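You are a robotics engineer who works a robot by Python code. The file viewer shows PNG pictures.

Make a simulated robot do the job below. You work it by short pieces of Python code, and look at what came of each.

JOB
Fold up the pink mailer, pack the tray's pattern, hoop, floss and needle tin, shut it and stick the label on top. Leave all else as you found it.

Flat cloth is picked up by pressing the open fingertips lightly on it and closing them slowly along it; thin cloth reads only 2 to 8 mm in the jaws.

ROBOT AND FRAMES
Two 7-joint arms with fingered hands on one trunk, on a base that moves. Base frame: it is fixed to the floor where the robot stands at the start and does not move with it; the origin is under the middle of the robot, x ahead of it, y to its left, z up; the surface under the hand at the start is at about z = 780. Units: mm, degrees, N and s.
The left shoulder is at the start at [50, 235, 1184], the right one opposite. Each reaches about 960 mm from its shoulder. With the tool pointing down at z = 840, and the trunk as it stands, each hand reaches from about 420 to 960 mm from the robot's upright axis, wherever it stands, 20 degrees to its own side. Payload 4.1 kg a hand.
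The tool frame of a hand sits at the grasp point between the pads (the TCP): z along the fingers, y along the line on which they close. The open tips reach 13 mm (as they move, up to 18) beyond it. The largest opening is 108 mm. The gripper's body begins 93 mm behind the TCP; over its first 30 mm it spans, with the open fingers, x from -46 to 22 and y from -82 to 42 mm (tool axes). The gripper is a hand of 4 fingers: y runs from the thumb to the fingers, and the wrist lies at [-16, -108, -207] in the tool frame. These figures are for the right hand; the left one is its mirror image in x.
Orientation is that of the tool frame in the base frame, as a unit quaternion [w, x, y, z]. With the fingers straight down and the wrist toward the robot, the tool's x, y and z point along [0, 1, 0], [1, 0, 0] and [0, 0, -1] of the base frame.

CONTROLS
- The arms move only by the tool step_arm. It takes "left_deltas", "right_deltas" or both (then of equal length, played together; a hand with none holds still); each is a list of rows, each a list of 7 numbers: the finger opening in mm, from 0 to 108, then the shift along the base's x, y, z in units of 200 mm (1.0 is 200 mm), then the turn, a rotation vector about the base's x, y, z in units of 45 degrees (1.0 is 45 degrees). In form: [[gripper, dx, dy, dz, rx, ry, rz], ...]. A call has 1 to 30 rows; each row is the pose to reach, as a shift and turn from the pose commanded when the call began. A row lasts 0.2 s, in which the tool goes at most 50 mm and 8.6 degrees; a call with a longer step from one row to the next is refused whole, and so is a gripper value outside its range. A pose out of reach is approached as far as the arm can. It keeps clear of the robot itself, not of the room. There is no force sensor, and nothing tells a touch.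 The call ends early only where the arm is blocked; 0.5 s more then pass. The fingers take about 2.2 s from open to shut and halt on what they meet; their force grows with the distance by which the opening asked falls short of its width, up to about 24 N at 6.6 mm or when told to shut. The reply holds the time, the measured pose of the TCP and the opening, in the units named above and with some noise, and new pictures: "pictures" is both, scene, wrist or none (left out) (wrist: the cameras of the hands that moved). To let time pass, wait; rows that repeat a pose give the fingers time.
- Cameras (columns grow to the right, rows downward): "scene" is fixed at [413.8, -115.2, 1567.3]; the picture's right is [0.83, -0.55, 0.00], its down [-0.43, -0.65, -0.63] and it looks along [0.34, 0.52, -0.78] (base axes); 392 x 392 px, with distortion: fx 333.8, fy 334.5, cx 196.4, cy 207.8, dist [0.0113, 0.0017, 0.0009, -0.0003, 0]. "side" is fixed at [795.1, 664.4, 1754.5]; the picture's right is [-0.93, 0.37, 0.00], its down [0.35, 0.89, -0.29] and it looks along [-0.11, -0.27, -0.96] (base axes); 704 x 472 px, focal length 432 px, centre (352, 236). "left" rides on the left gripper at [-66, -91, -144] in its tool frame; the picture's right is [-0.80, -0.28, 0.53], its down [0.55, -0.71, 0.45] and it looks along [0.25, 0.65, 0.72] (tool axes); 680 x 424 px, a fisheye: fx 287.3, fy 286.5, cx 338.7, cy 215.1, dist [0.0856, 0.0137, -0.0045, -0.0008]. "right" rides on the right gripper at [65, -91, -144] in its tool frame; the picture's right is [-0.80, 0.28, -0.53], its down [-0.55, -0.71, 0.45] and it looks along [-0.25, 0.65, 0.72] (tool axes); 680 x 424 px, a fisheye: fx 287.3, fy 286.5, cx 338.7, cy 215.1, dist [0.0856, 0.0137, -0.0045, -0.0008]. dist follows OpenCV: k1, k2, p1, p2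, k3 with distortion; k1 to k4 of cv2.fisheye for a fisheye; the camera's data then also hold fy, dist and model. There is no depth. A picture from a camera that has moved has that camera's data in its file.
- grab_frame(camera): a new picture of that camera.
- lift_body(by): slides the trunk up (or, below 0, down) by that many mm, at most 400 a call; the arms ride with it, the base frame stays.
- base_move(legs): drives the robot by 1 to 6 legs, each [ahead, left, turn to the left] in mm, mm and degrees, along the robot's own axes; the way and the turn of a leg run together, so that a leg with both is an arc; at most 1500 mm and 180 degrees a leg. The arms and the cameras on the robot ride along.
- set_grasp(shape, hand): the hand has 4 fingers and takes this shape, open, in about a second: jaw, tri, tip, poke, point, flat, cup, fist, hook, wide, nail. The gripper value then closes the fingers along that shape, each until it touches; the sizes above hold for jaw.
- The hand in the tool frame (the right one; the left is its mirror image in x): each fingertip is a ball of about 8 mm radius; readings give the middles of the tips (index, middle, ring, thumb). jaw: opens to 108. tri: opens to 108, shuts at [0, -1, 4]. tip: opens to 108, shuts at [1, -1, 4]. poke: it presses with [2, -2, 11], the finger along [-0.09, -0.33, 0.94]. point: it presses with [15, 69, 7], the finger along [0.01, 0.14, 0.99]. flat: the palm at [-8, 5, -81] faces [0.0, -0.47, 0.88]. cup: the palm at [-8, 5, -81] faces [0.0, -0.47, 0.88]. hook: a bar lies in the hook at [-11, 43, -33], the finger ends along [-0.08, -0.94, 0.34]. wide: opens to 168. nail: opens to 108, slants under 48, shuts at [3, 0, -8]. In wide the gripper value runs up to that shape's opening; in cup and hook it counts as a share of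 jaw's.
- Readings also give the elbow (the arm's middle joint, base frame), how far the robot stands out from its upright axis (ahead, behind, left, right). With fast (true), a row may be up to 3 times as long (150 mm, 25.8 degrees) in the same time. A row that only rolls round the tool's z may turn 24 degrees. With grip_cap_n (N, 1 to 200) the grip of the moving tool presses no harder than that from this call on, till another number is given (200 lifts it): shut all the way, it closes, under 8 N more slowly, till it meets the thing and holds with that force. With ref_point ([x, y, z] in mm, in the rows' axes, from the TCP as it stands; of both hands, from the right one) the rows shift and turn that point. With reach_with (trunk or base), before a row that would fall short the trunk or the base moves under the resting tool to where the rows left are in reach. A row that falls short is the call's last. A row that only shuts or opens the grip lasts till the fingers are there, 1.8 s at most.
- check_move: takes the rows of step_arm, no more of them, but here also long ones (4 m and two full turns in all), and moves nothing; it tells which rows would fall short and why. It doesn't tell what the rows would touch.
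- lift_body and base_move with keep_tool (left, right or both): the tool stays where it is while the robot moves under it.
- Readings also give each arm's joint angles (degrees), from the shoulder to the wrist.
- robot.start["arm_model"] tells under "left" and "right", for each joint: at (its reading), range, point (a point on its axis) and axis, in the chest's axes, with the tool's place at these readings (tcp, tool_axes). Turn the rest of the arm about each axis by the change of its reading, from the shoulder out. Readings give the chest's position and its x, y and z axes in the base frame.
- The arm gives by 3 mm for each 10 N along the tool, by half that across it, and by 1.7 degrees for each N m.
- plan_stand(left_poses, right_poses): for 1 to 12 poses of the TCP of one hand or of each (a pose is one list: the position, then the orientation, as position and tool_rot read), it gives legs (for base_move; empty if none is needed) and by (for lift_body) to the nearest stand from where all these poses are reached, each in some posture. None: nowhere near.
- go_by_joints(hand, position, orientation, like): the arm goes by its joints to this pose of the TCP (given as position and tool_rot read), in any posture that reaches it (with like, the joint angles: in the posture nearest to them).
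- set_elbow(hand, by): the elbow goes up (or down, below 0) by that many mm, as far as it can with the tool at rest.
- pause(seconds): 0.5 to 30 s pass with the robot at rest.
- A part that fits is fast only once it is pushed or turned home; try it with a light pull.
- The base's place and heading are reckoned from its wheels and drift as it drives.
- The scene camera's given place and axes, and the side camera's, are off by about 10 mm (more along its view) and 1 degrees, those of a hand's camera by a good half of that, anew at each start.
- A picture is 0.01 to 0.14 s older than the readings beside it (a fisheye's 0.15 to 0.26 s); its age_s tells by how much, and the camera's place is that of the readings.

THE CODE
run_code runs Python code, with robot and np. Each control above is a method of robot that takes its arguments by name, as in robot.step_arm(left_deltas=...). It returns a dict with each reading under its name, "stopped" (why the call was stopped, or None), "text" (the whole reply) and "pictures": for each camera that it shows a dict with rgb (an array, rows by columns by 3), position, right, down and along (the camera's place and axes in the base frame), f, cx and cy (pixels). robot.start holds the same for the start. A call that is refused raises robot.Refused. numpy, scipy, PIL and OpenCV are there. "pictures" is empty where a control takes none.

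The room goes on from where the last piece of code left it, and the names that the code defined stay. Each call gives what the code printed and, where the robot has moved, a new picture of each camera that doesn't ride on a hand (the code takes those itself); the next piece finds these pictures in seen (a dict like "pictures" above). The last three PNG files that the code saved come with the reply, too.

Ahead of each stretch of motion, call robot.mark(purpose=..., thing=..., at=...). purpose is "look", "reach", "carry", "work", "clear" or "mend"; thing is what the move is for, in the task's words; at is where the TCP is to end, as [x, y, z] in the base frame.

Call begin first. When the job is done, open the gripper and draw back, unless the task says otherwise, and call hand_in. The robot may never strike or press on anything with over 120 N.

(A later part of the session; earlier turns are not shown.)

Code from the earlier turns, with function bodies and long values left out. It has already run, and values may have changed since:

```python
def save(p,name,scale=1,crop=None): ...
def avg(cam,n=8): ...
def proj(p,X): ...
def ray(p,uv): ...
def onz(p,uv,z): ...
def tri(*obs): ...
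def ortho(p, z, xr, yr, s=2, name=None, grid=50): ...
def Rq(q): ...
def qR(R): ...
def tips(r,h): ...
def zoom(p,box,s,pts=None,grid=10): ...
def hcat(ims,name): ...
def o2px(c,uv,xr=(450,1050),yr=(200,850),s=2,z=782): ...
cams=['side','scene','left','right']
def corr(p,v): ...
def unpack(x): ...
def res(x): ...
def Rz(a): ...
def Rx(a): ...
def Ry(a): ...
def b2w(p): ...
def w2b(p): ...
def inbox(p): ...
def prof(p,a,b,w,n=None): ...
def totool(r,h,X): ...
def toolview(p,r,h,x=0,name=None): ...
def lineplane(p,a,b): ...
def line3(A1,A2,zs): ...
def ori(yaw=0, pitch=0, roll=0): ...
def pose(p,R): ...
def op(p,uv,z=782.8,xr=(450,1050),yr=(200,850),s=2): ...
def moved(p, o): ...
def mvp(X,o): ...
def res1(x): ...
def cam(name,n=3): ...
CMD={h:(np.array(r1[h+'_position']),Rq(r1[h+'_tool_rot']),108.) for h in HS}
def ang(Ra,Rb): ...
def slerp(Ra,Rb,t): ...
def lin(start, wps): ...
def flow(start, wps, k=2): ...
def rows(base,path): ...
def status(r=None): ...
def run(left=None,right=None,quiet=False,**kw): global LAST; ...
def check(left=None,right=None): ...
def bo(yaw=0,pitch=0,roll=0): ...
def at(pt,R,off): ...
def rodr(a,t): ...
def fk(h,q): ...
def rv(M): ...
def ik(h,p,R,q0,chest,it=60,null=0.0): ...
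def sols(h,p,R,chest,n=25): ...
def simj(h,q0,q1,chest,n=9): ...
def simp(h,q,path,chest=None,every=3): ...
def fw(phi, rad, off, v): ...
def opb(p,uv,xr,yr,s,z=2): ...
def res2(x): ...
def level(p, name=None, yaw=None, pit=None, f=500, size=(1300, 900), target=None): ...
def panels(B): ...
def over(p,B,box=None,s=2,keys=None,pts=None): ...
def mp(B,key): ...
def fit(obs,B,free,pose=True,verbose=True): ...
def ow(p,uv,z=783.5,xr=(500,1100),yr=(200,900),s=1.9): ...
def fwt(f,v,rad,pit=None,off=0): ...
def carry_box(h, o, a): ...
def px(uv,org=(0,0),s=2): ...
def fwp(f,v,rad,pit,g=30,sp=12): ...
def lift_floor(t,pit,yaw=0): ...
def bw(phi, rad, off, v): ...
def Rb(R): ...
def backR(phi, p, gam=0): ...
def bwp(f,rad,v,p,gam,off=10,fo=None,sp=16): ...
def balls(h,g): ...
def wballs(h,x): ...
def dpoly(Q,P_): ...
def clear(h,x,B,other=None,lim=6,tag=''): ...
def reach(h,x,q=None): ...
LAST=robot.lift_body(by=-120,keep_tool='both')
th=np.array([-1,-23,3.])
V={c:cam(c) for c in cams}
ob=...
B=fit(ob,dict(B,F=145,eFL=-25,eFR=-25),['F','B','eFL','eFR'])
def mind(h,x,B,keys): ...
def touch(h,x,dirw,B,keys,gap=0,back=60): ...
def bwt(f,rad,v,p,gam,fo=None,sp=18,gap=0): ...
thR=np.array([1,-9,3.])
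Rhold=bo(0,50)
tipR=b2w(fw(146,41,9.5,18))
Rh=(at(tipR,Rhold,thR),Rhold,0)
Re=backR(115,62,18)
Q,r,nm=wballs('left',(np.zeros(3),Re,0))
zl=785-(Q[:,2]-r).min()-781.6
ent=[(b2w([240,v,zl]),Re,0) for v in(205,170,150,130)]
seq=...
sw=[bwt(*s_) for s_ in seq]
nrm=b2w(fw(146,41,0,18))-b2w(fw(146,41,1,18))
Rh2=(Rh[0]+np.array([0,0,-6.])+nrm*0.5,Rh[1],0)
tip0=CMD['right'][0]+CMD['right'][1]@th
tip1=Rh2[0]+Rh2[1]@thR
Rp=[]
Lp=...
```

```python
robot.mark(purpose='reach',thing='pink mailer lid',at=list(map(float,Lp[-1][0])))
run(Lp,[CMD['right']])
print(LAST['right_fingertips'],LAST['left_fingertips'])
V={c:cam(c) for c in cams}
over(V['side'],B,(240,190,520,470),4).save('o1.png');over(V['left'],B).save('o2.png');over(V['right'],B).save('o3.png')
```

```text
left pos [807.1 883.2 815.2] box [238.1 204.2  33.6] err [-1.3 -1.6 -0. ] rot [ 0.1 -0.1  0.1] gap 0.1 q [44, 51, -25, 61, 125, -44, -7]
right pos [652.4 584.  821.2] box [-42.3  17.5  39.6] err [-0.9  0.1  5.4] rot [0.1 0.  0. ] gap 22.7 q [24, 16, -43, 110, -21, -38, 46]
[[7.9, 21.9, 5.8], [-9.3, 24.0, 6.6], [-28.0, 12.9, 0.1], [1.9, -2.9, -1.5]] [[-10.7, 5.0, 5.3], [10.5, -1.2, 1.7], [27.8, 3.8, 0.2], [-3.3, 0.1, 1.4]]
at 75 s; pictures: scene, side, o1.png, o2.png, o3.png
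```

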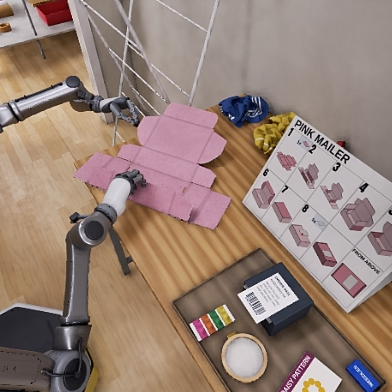

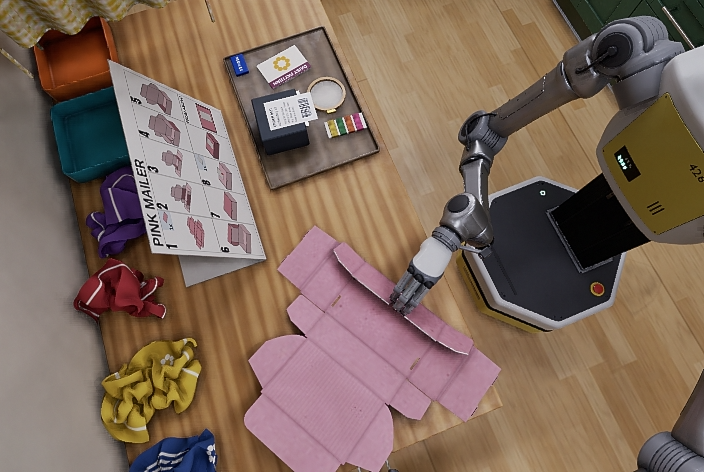

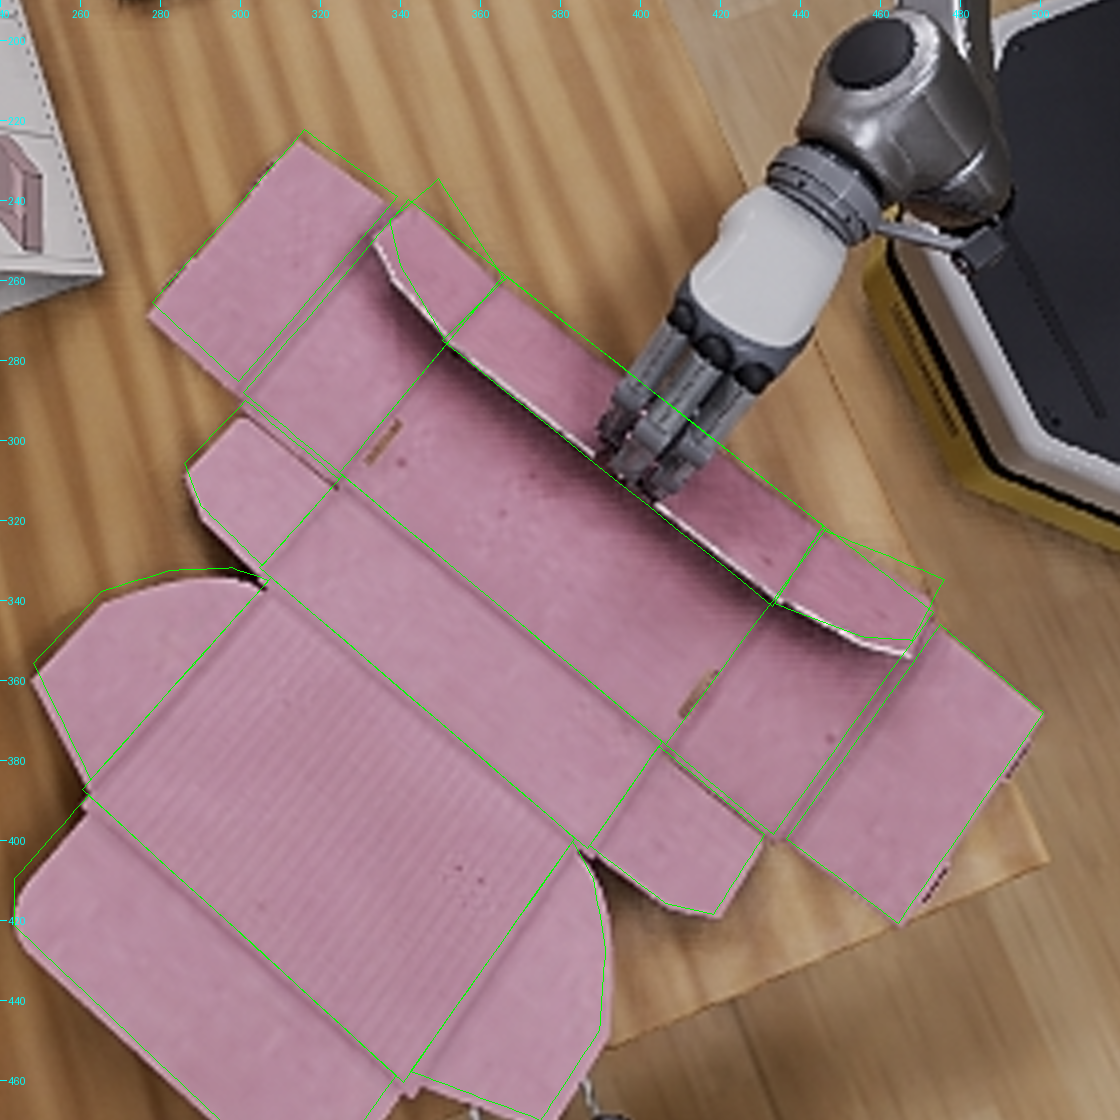

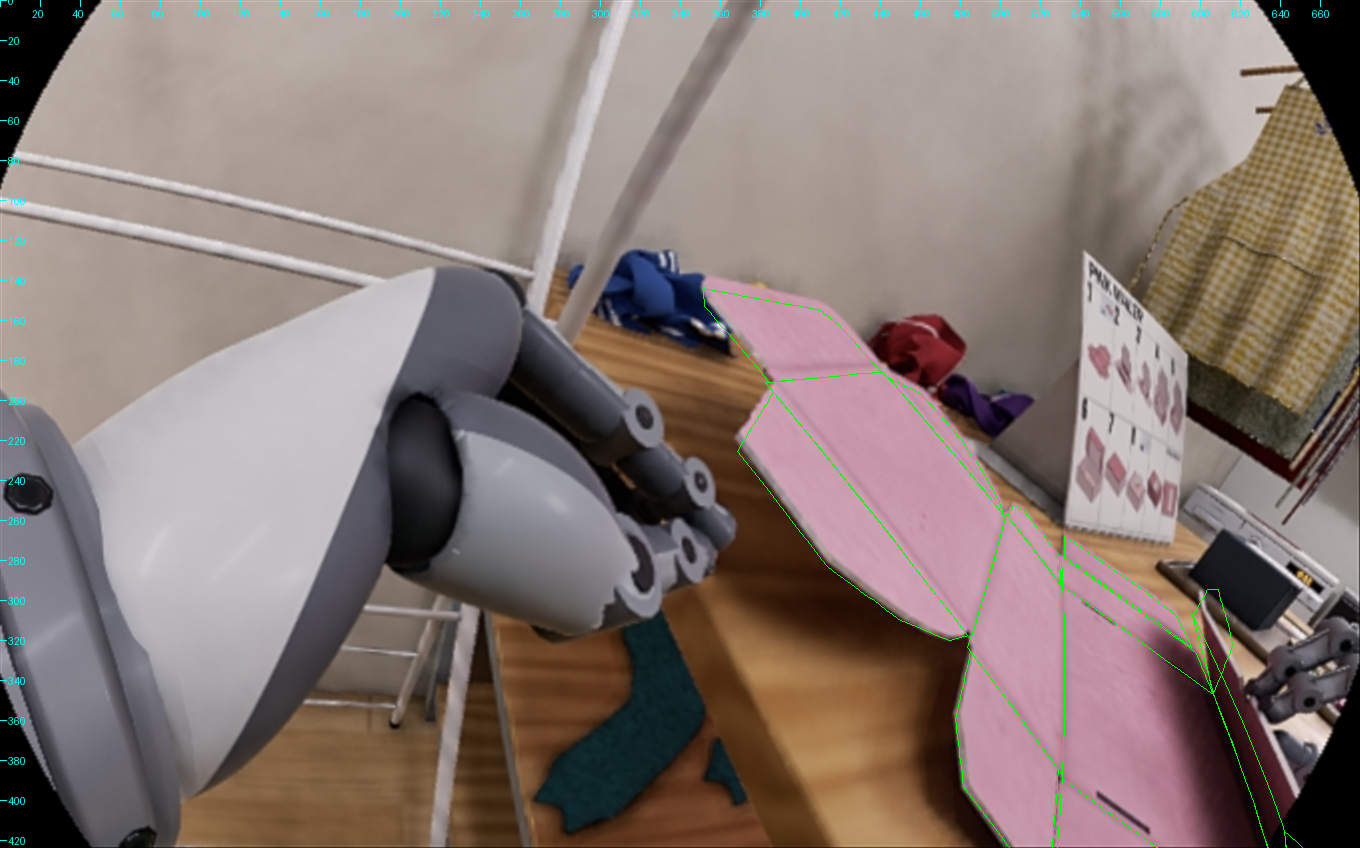

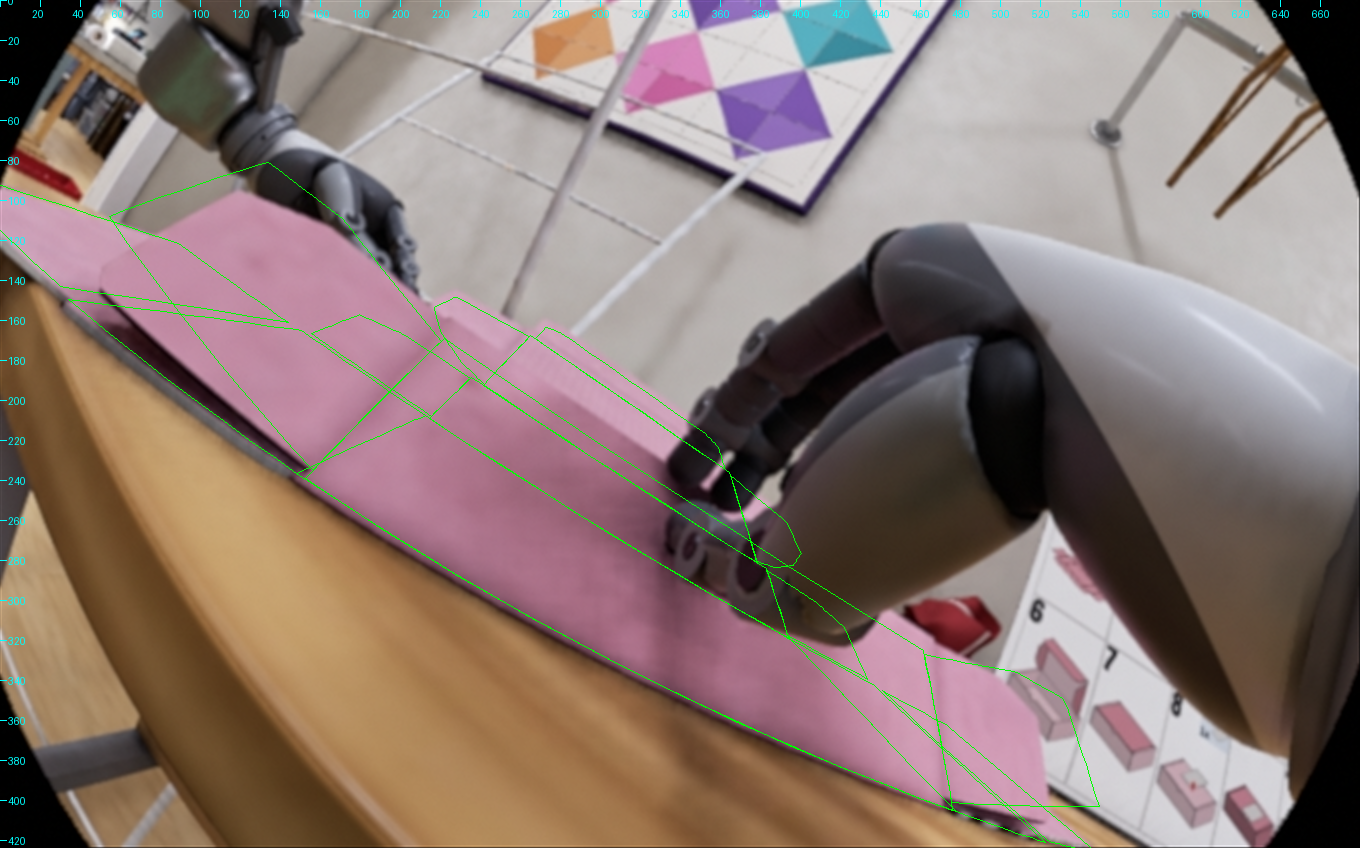

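```python
B.update(B=19,F=143,eFL=-10,eFR=-5)
e2=[(ent[1][0]-[0,0,1],Re,0,14),(ent[2][0]-[0,0,0.5],Re,0,10),(ent[3][0]+[0,0,4],Re,0,10)]
Lp=flow(CMD['left'],e2+sw[:3],1)
robot.mark(purpose='work',thing='pink mailer: fold up the back wall',at=list(map(float,Lp[-1][0])))
run(Lp)
V={c:cam(c) for c in cams};B['B']=60
over(V['side'],B,(240,190,520,470),4).save('o1.png');over(V['left'],B).save('o2.png');over(V['scene'],B,(50,50,250,250),5).save('o3.png')
```

```text
left pos [796.2 757.5 894.4] box [167.6  99.6 112.8] err [-0.2  0.6 -0.9] rot [-0.3 -0.1 -0.2] gap 0.1 q [57, 51, -38, 67, 124, -50, 21]
right pos [653.5 585.9 819.2] box [-40.4  18.6  37.6] err [0.2 2.  3.4] rot [ 0.2 -0.   0.2] gap 22.7 q [24, 16, -43, 110, -21, -38, 46]
at 79 s; pictures: scene, side, o1.png, o2.png, o3.png
```

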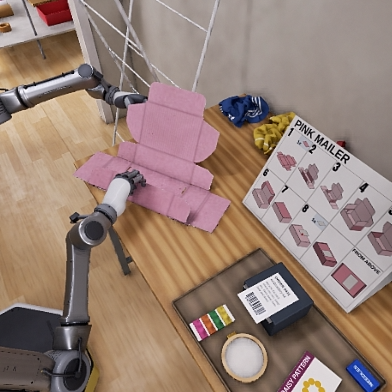

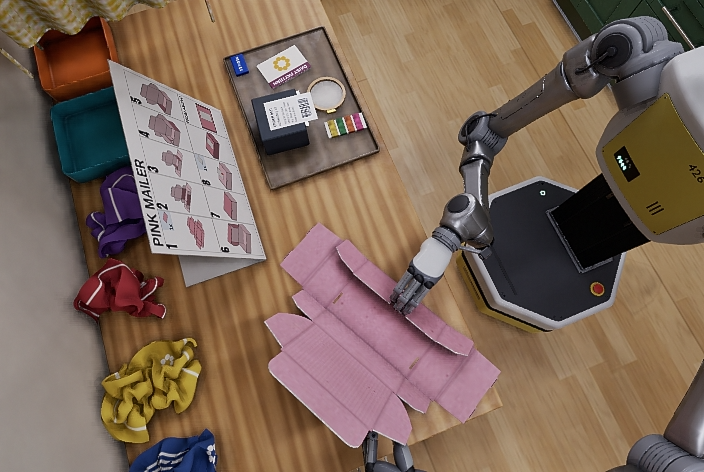

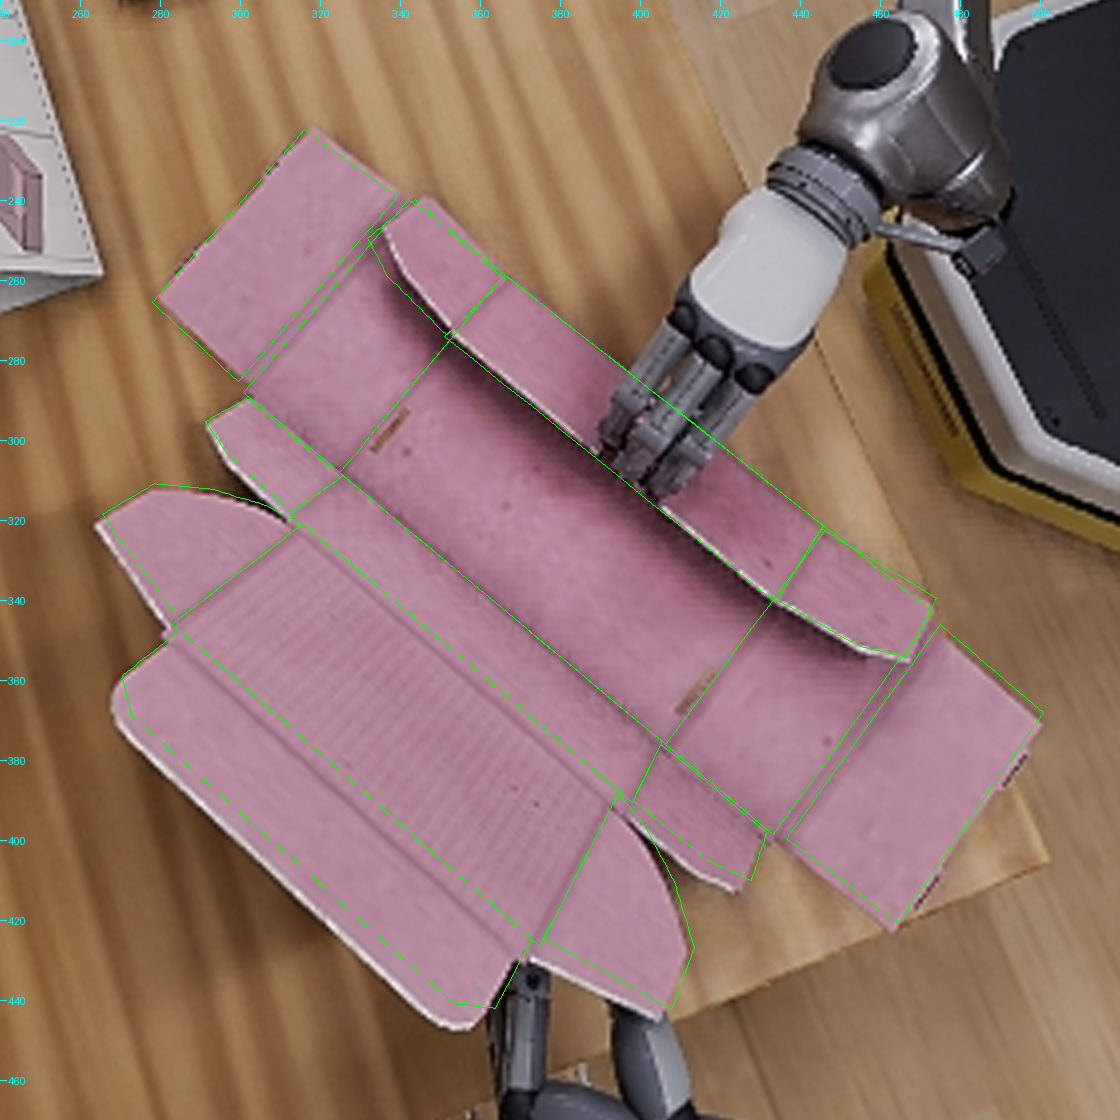

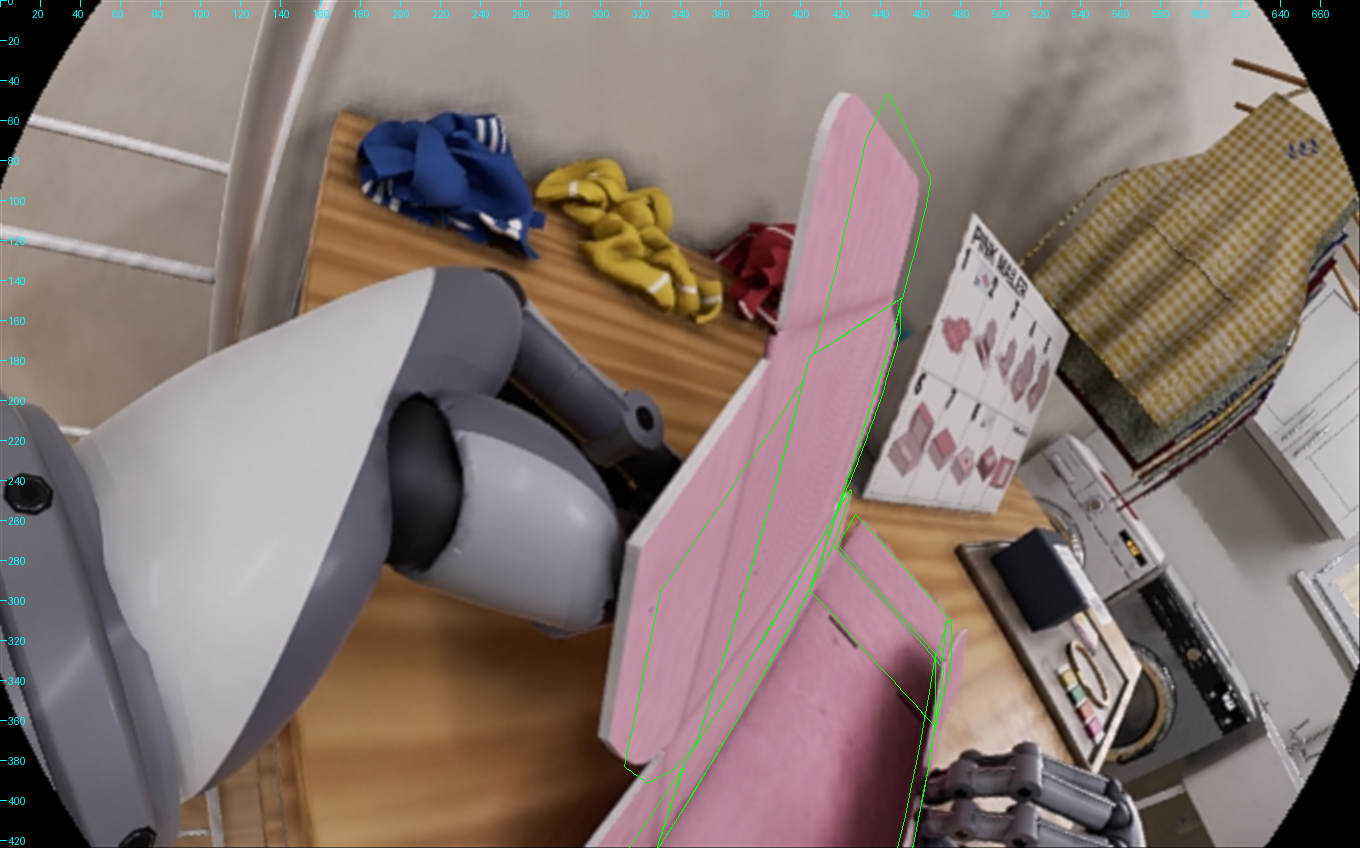

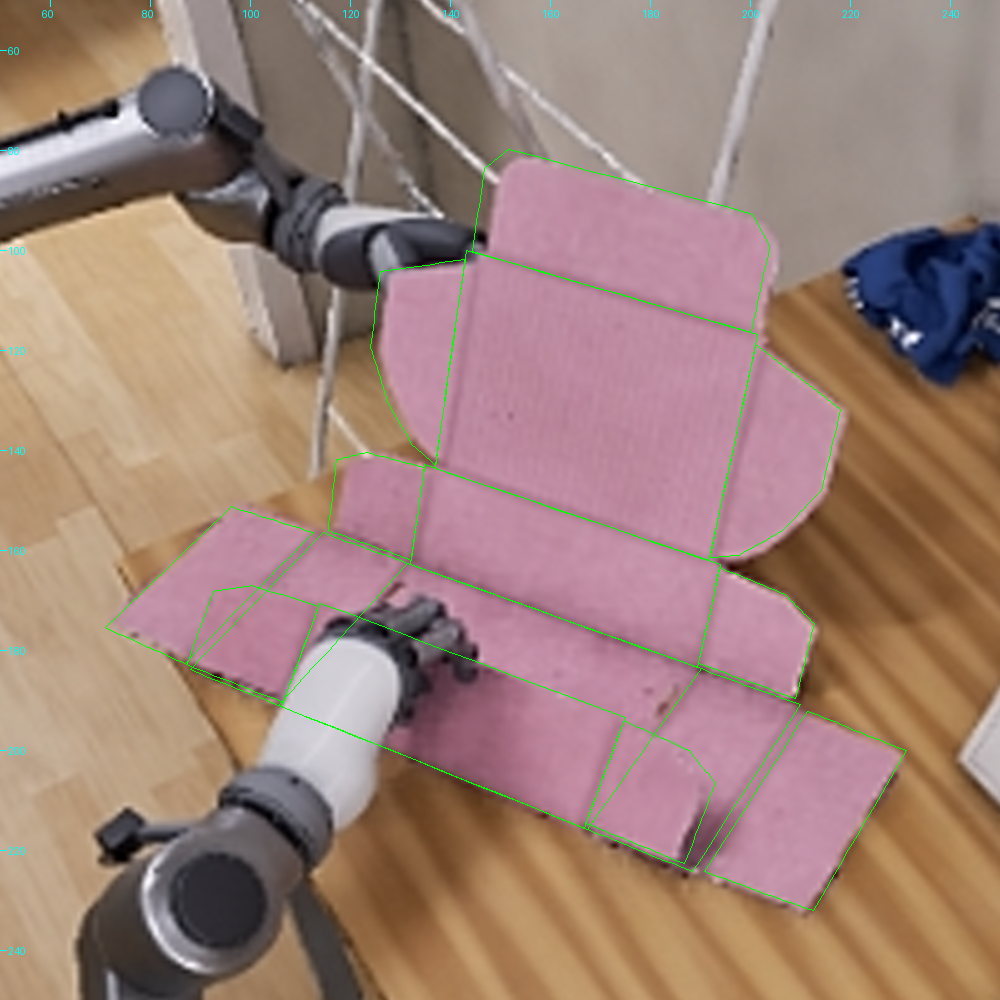

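```python
Lp=flow(CMD['left'],[x[:3]+(11,) for x in sw[3:8]],1)
robot.mark(purpose='work',thing='pink mailer: overbend the back wall',at=list(map(float,Lp[-1][0])))
run(Lp,lin(CMD['right'],[(CMD['right'][0]-[0,0,2.5],None,None,1.5)]))
V={c:cam(c) for c in cams};B['B']=123
over(V['side'],B,(240,190,520,470),4).save('o1.png');over(V['left'],B).save('o2.png');over(V['scene'],B,(50,50,250,250),5).save('o3.png')
```

```text
left pos [717.1 667.  840.9] box [54.5 58.7 59.3] err [0.  0.3 0.8] rot [-0.1  0.2 -0.1] gap 0.1 q [50, 48, -37, 83, 121, -47, 0]
right pos [652.5 585.3 818.1] box [-41.6  18.6  36.5] err [-0.8  1.4  4.8] rot [ 0.1 -0.   0.1] gap 21.8 q [24, 16, -43, 110, -21, -38, 46]
at 83 s; pictures: scene, side, o1.png, o2.png, o3.png
```

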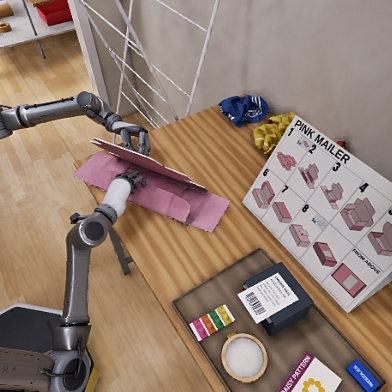

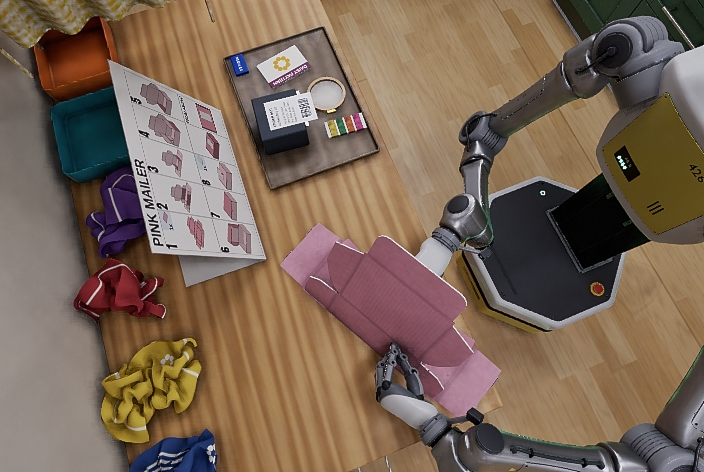

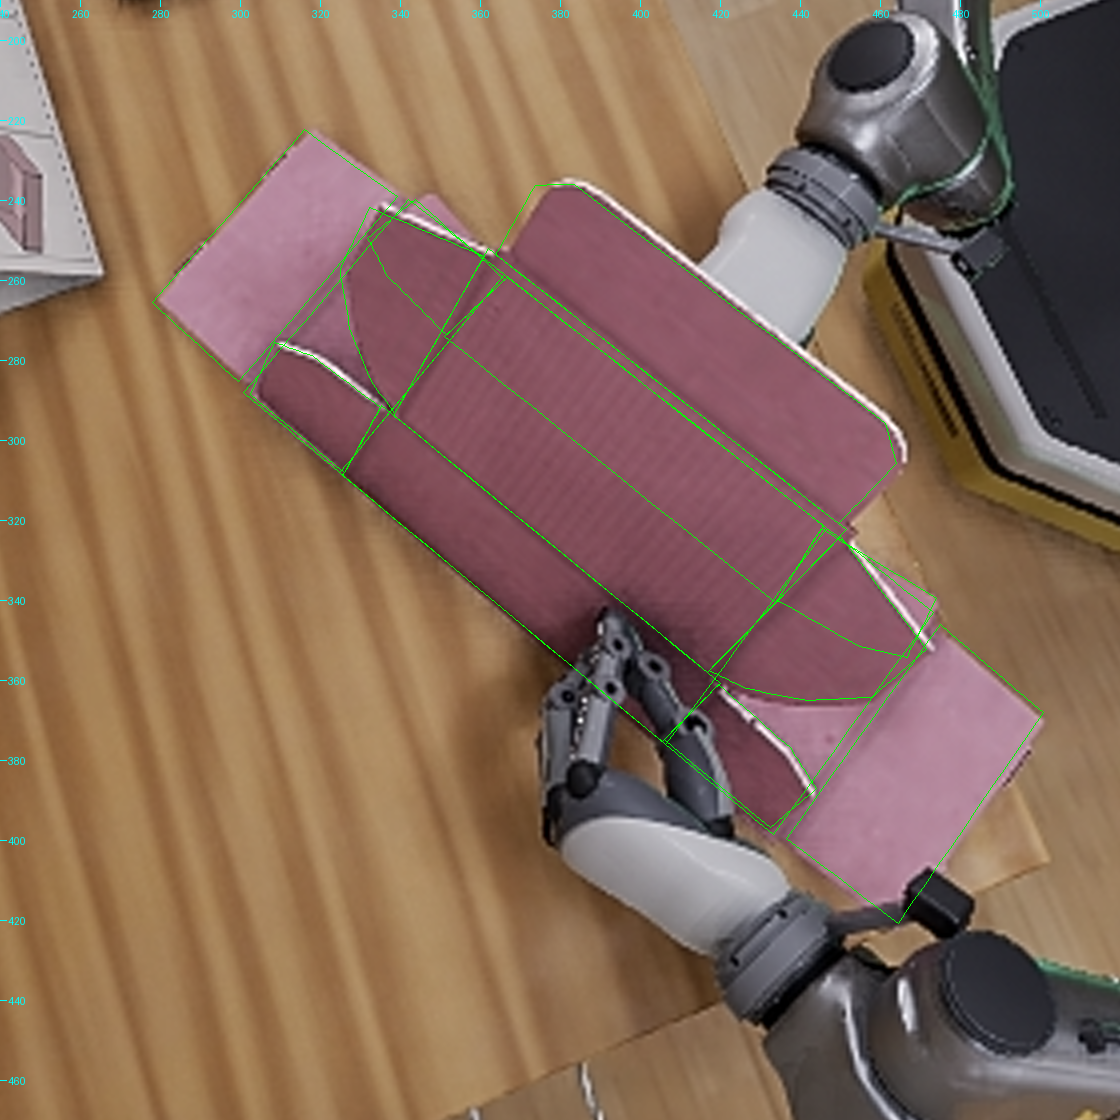

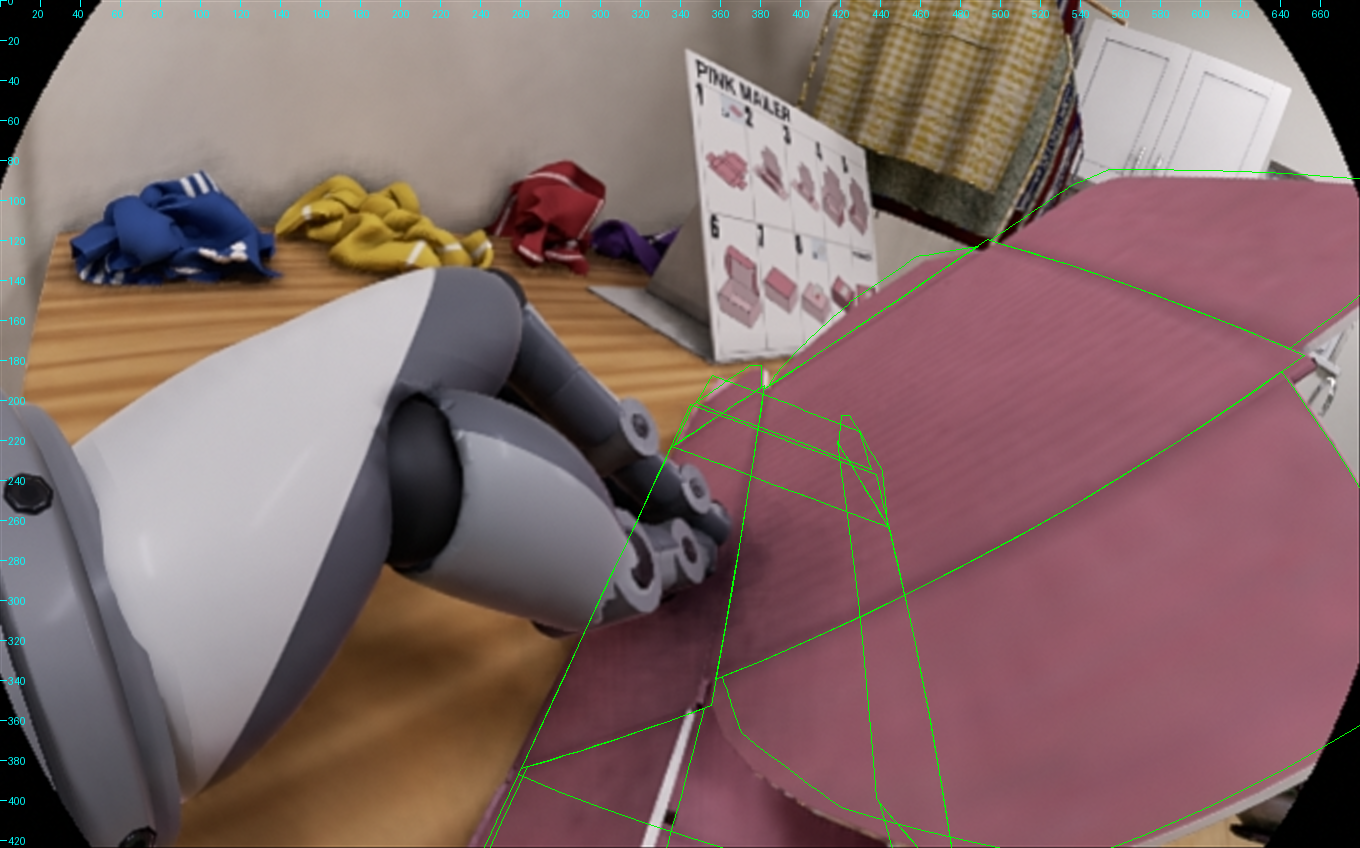

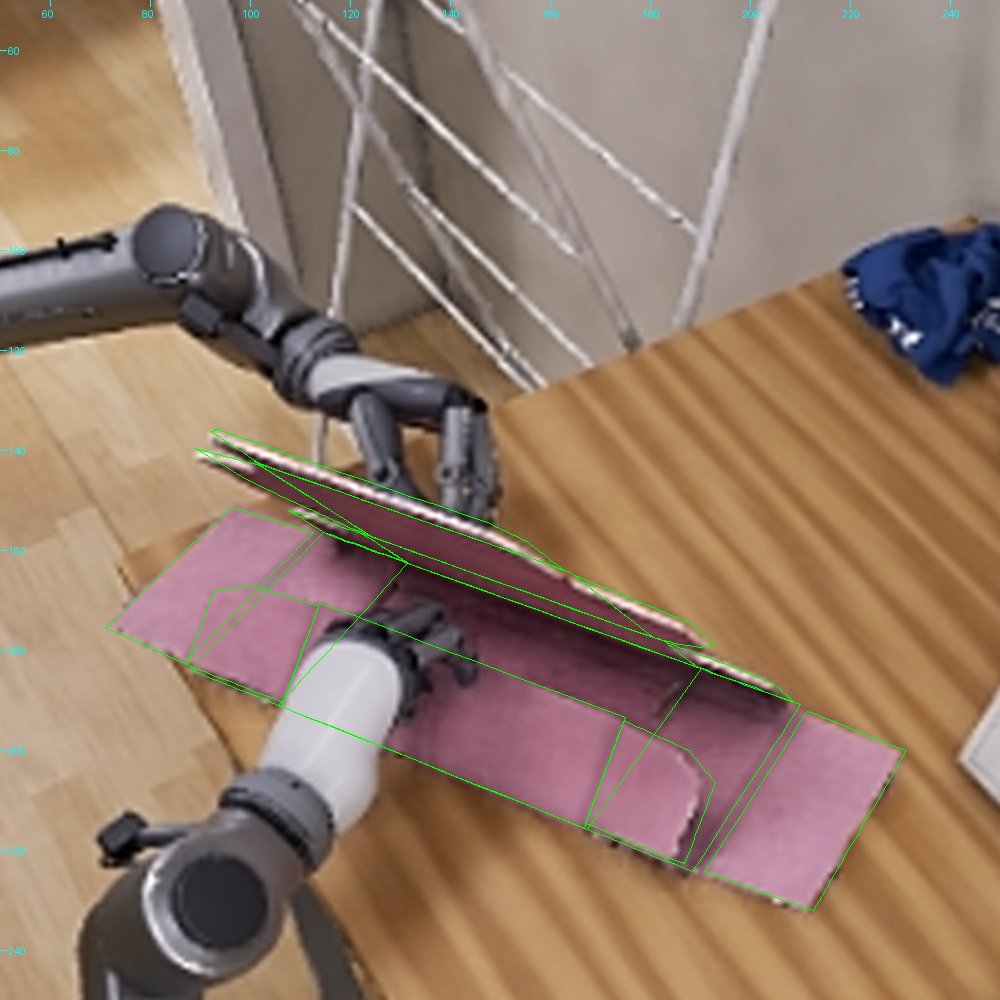

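```python
Lp=lin(CMD['left'],[bwt(136,58,64,35,4,136,sp=7),bwt(147,57,64,35,0,145,sp=4)])
run(Lp)
V={c:cam(c) for c in cams};B['B']=142
over(V['side'],B,(240,190,520,470),4).save('o1.png');over(V['left'],B).save('o2.png');over(V['scene'],B,(50,50,250,250),5).save('o3.png')
```

```text
left pos [703.2 660.7 831.8] box [39.3 60.  50.2] err [1.8 2.8 4.6] rot [-0.3 -0.4  0.3] gap 0.1 q [45, 47, -33, 89, 116, -45, -17]
right pos [652.3 585.3 818. ] box [-41.7  18.7  36.4] err [-1.   1.4  4.7] rot [ 0.2 -0.2  0.1] gap 22.0 q [24, 15, -43, 110, -22, -38, 46]
at 86 s; pictures: scene, side, o1.png, o2.png, o3.png
```

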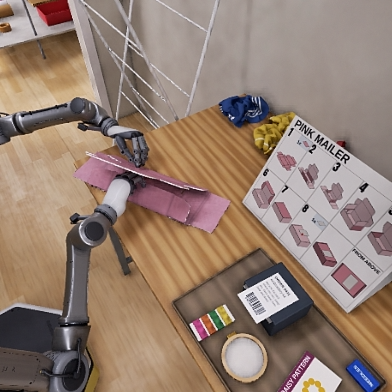

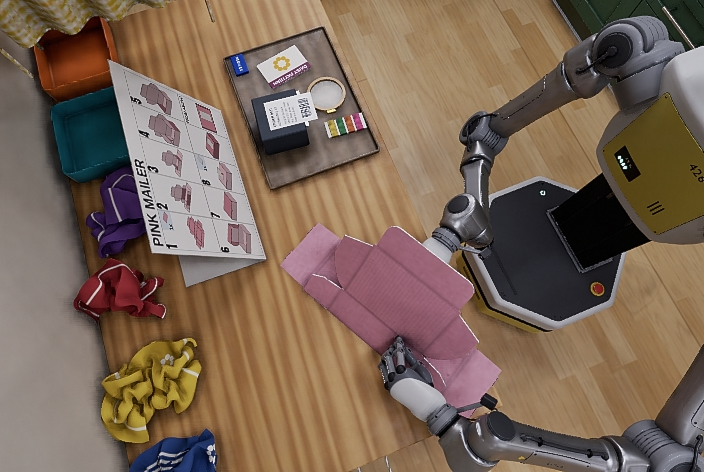

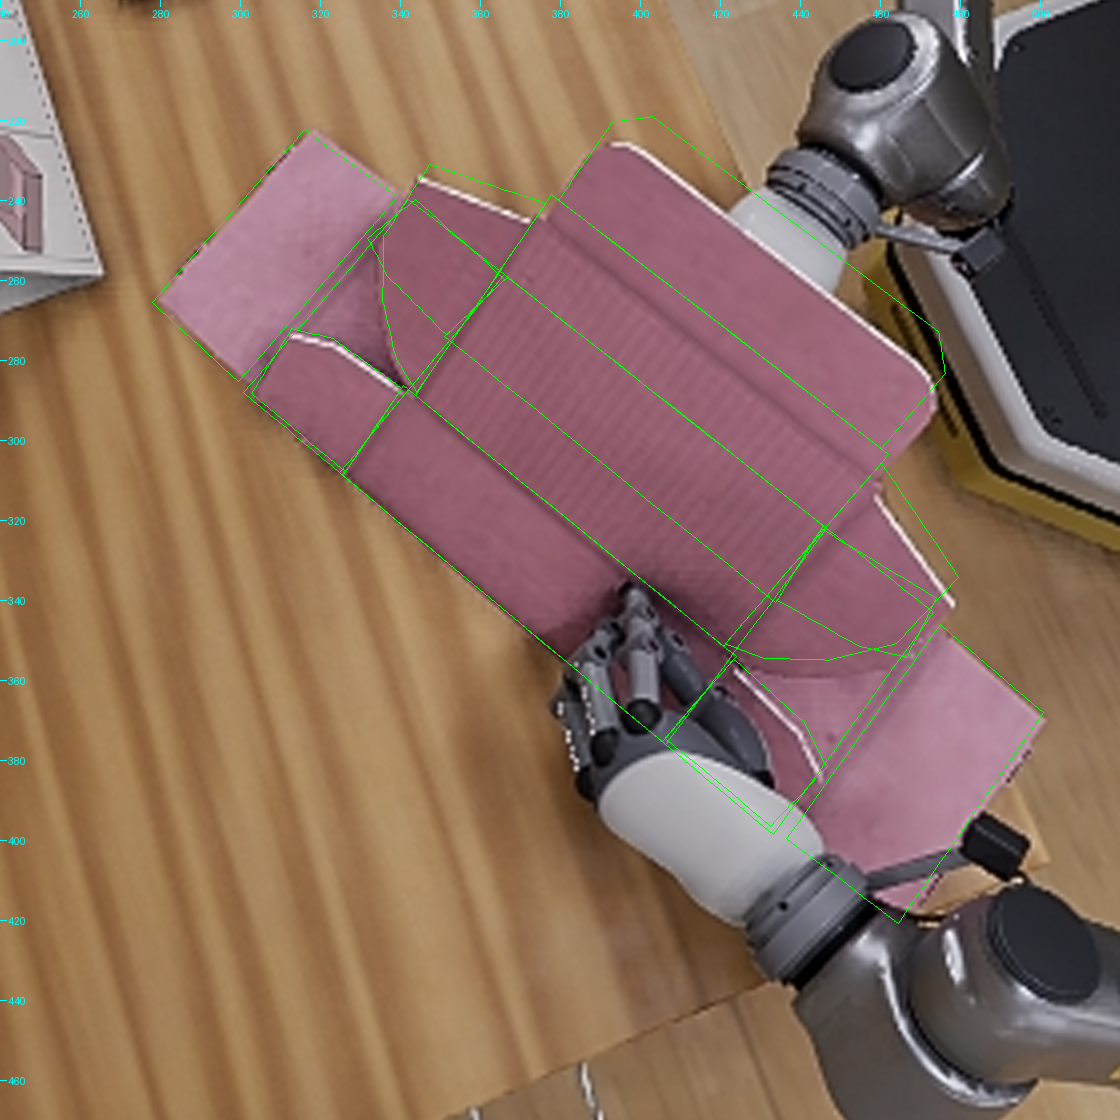

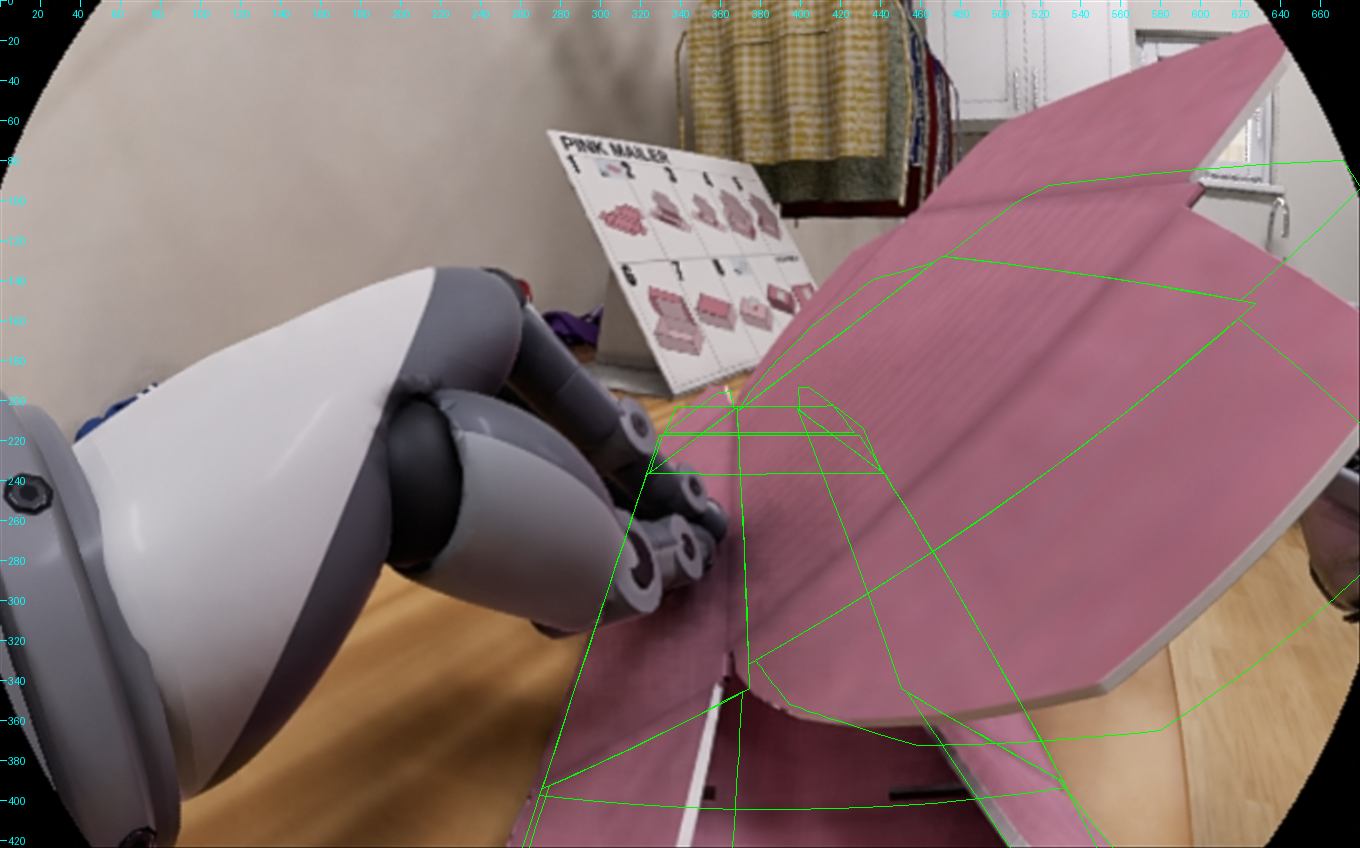

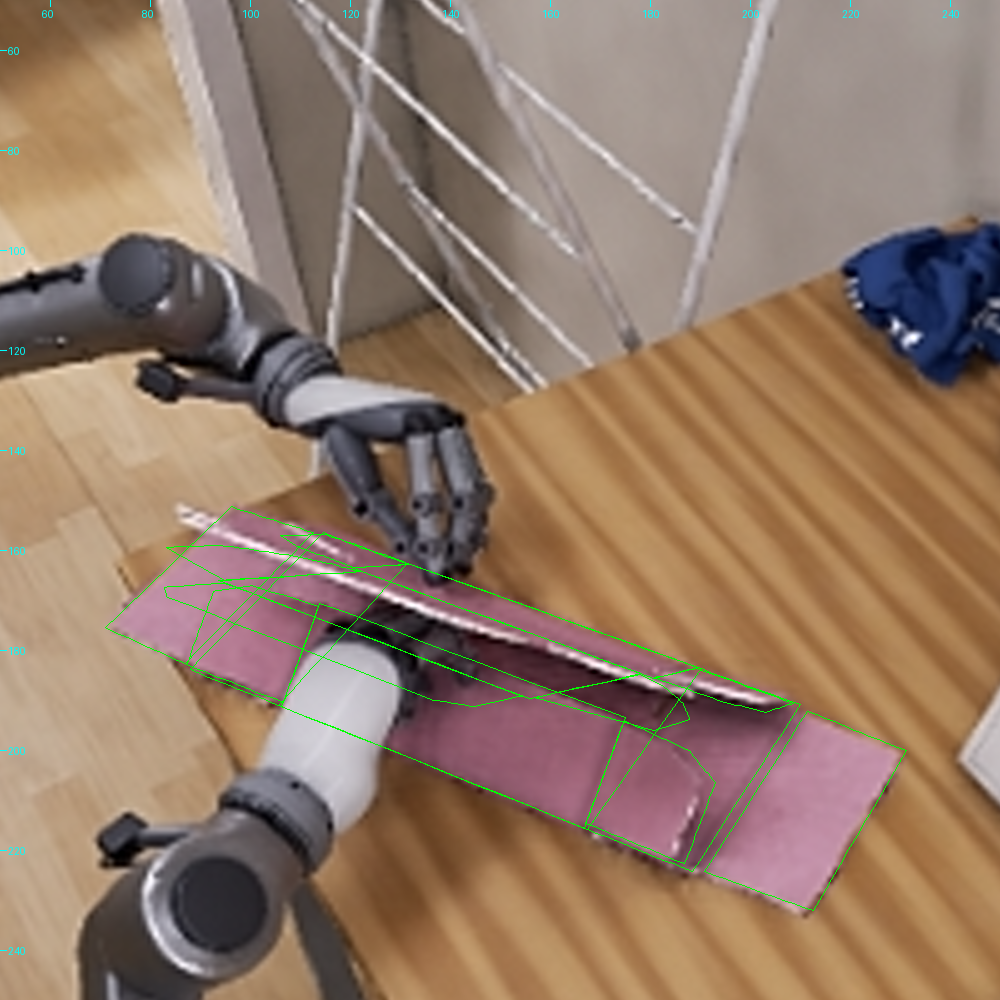

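```python
seq=[(128,60,64,35,8,128),(114,60,64,35,12,116),(100,64,66,36,16,108),(86,72,72,38,20,106),(72,84,82,41,22,106),(56,98,96,44,22,110)]
sw=[bwt(*s_,sp=16) for s_ in seq]
for s_,x in zip(seq,sw): clear('left',x,dict(B,B=s_[0]),tag=str(s_[0]))
Lp=flow(CMD['left'],sw,1);check(Lp)
robot.mark(purpose='clear',thing='pink mailer back wall',at=list(map(float,Lp[-1][0])))
run(Lp)
V={c:cam(c) for c in cams};B['B']=64
over(V['side'],B,(240,190,520,470),4).save('o1.png');over(V['left'],B).save('o2.png');over(V['scene'],B,(50,50,250,250),5).save('o3.png')
```

```text
128 B:ttip 0; lid:t2 5
114 B:ttip 0; lid:t2 5
100 B:ttip 0; lid:t2 2
86 B:ttip 0; lid:ttip -0; dL:t2 3
72 lid:t2 0; dL:t2 0
56 dL:t1 -0
14 rows: every row is in reach
left fingertips at the last pose, as now bent (base frame): [[793.0, 733.0, 859.0], [787.0, 749.0, 843.0], [795.0, 757.0, 829.0], [790.0, 743.0, 855.0]]
left pos [789.6 745.1 854.6] box [155.8  91.9  73. ] err [ 0.7 -0.   2. ] rot [-0.1  0.2  0.1] gap 0.1 q [57, 50, -42, 67, 120, -50, 15]
right pos [652.5 585.4 817.9] box [-41.5  18.7  36.3] err [-0.8  1.5  4.6] rot [ 0.2 -0.1  0.2] gap 22.2 q [24, 16, -43, 110, -22, -38, 46]
at 90 s; pictures: scene, side, o1.png, o2.png, o3.png
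```

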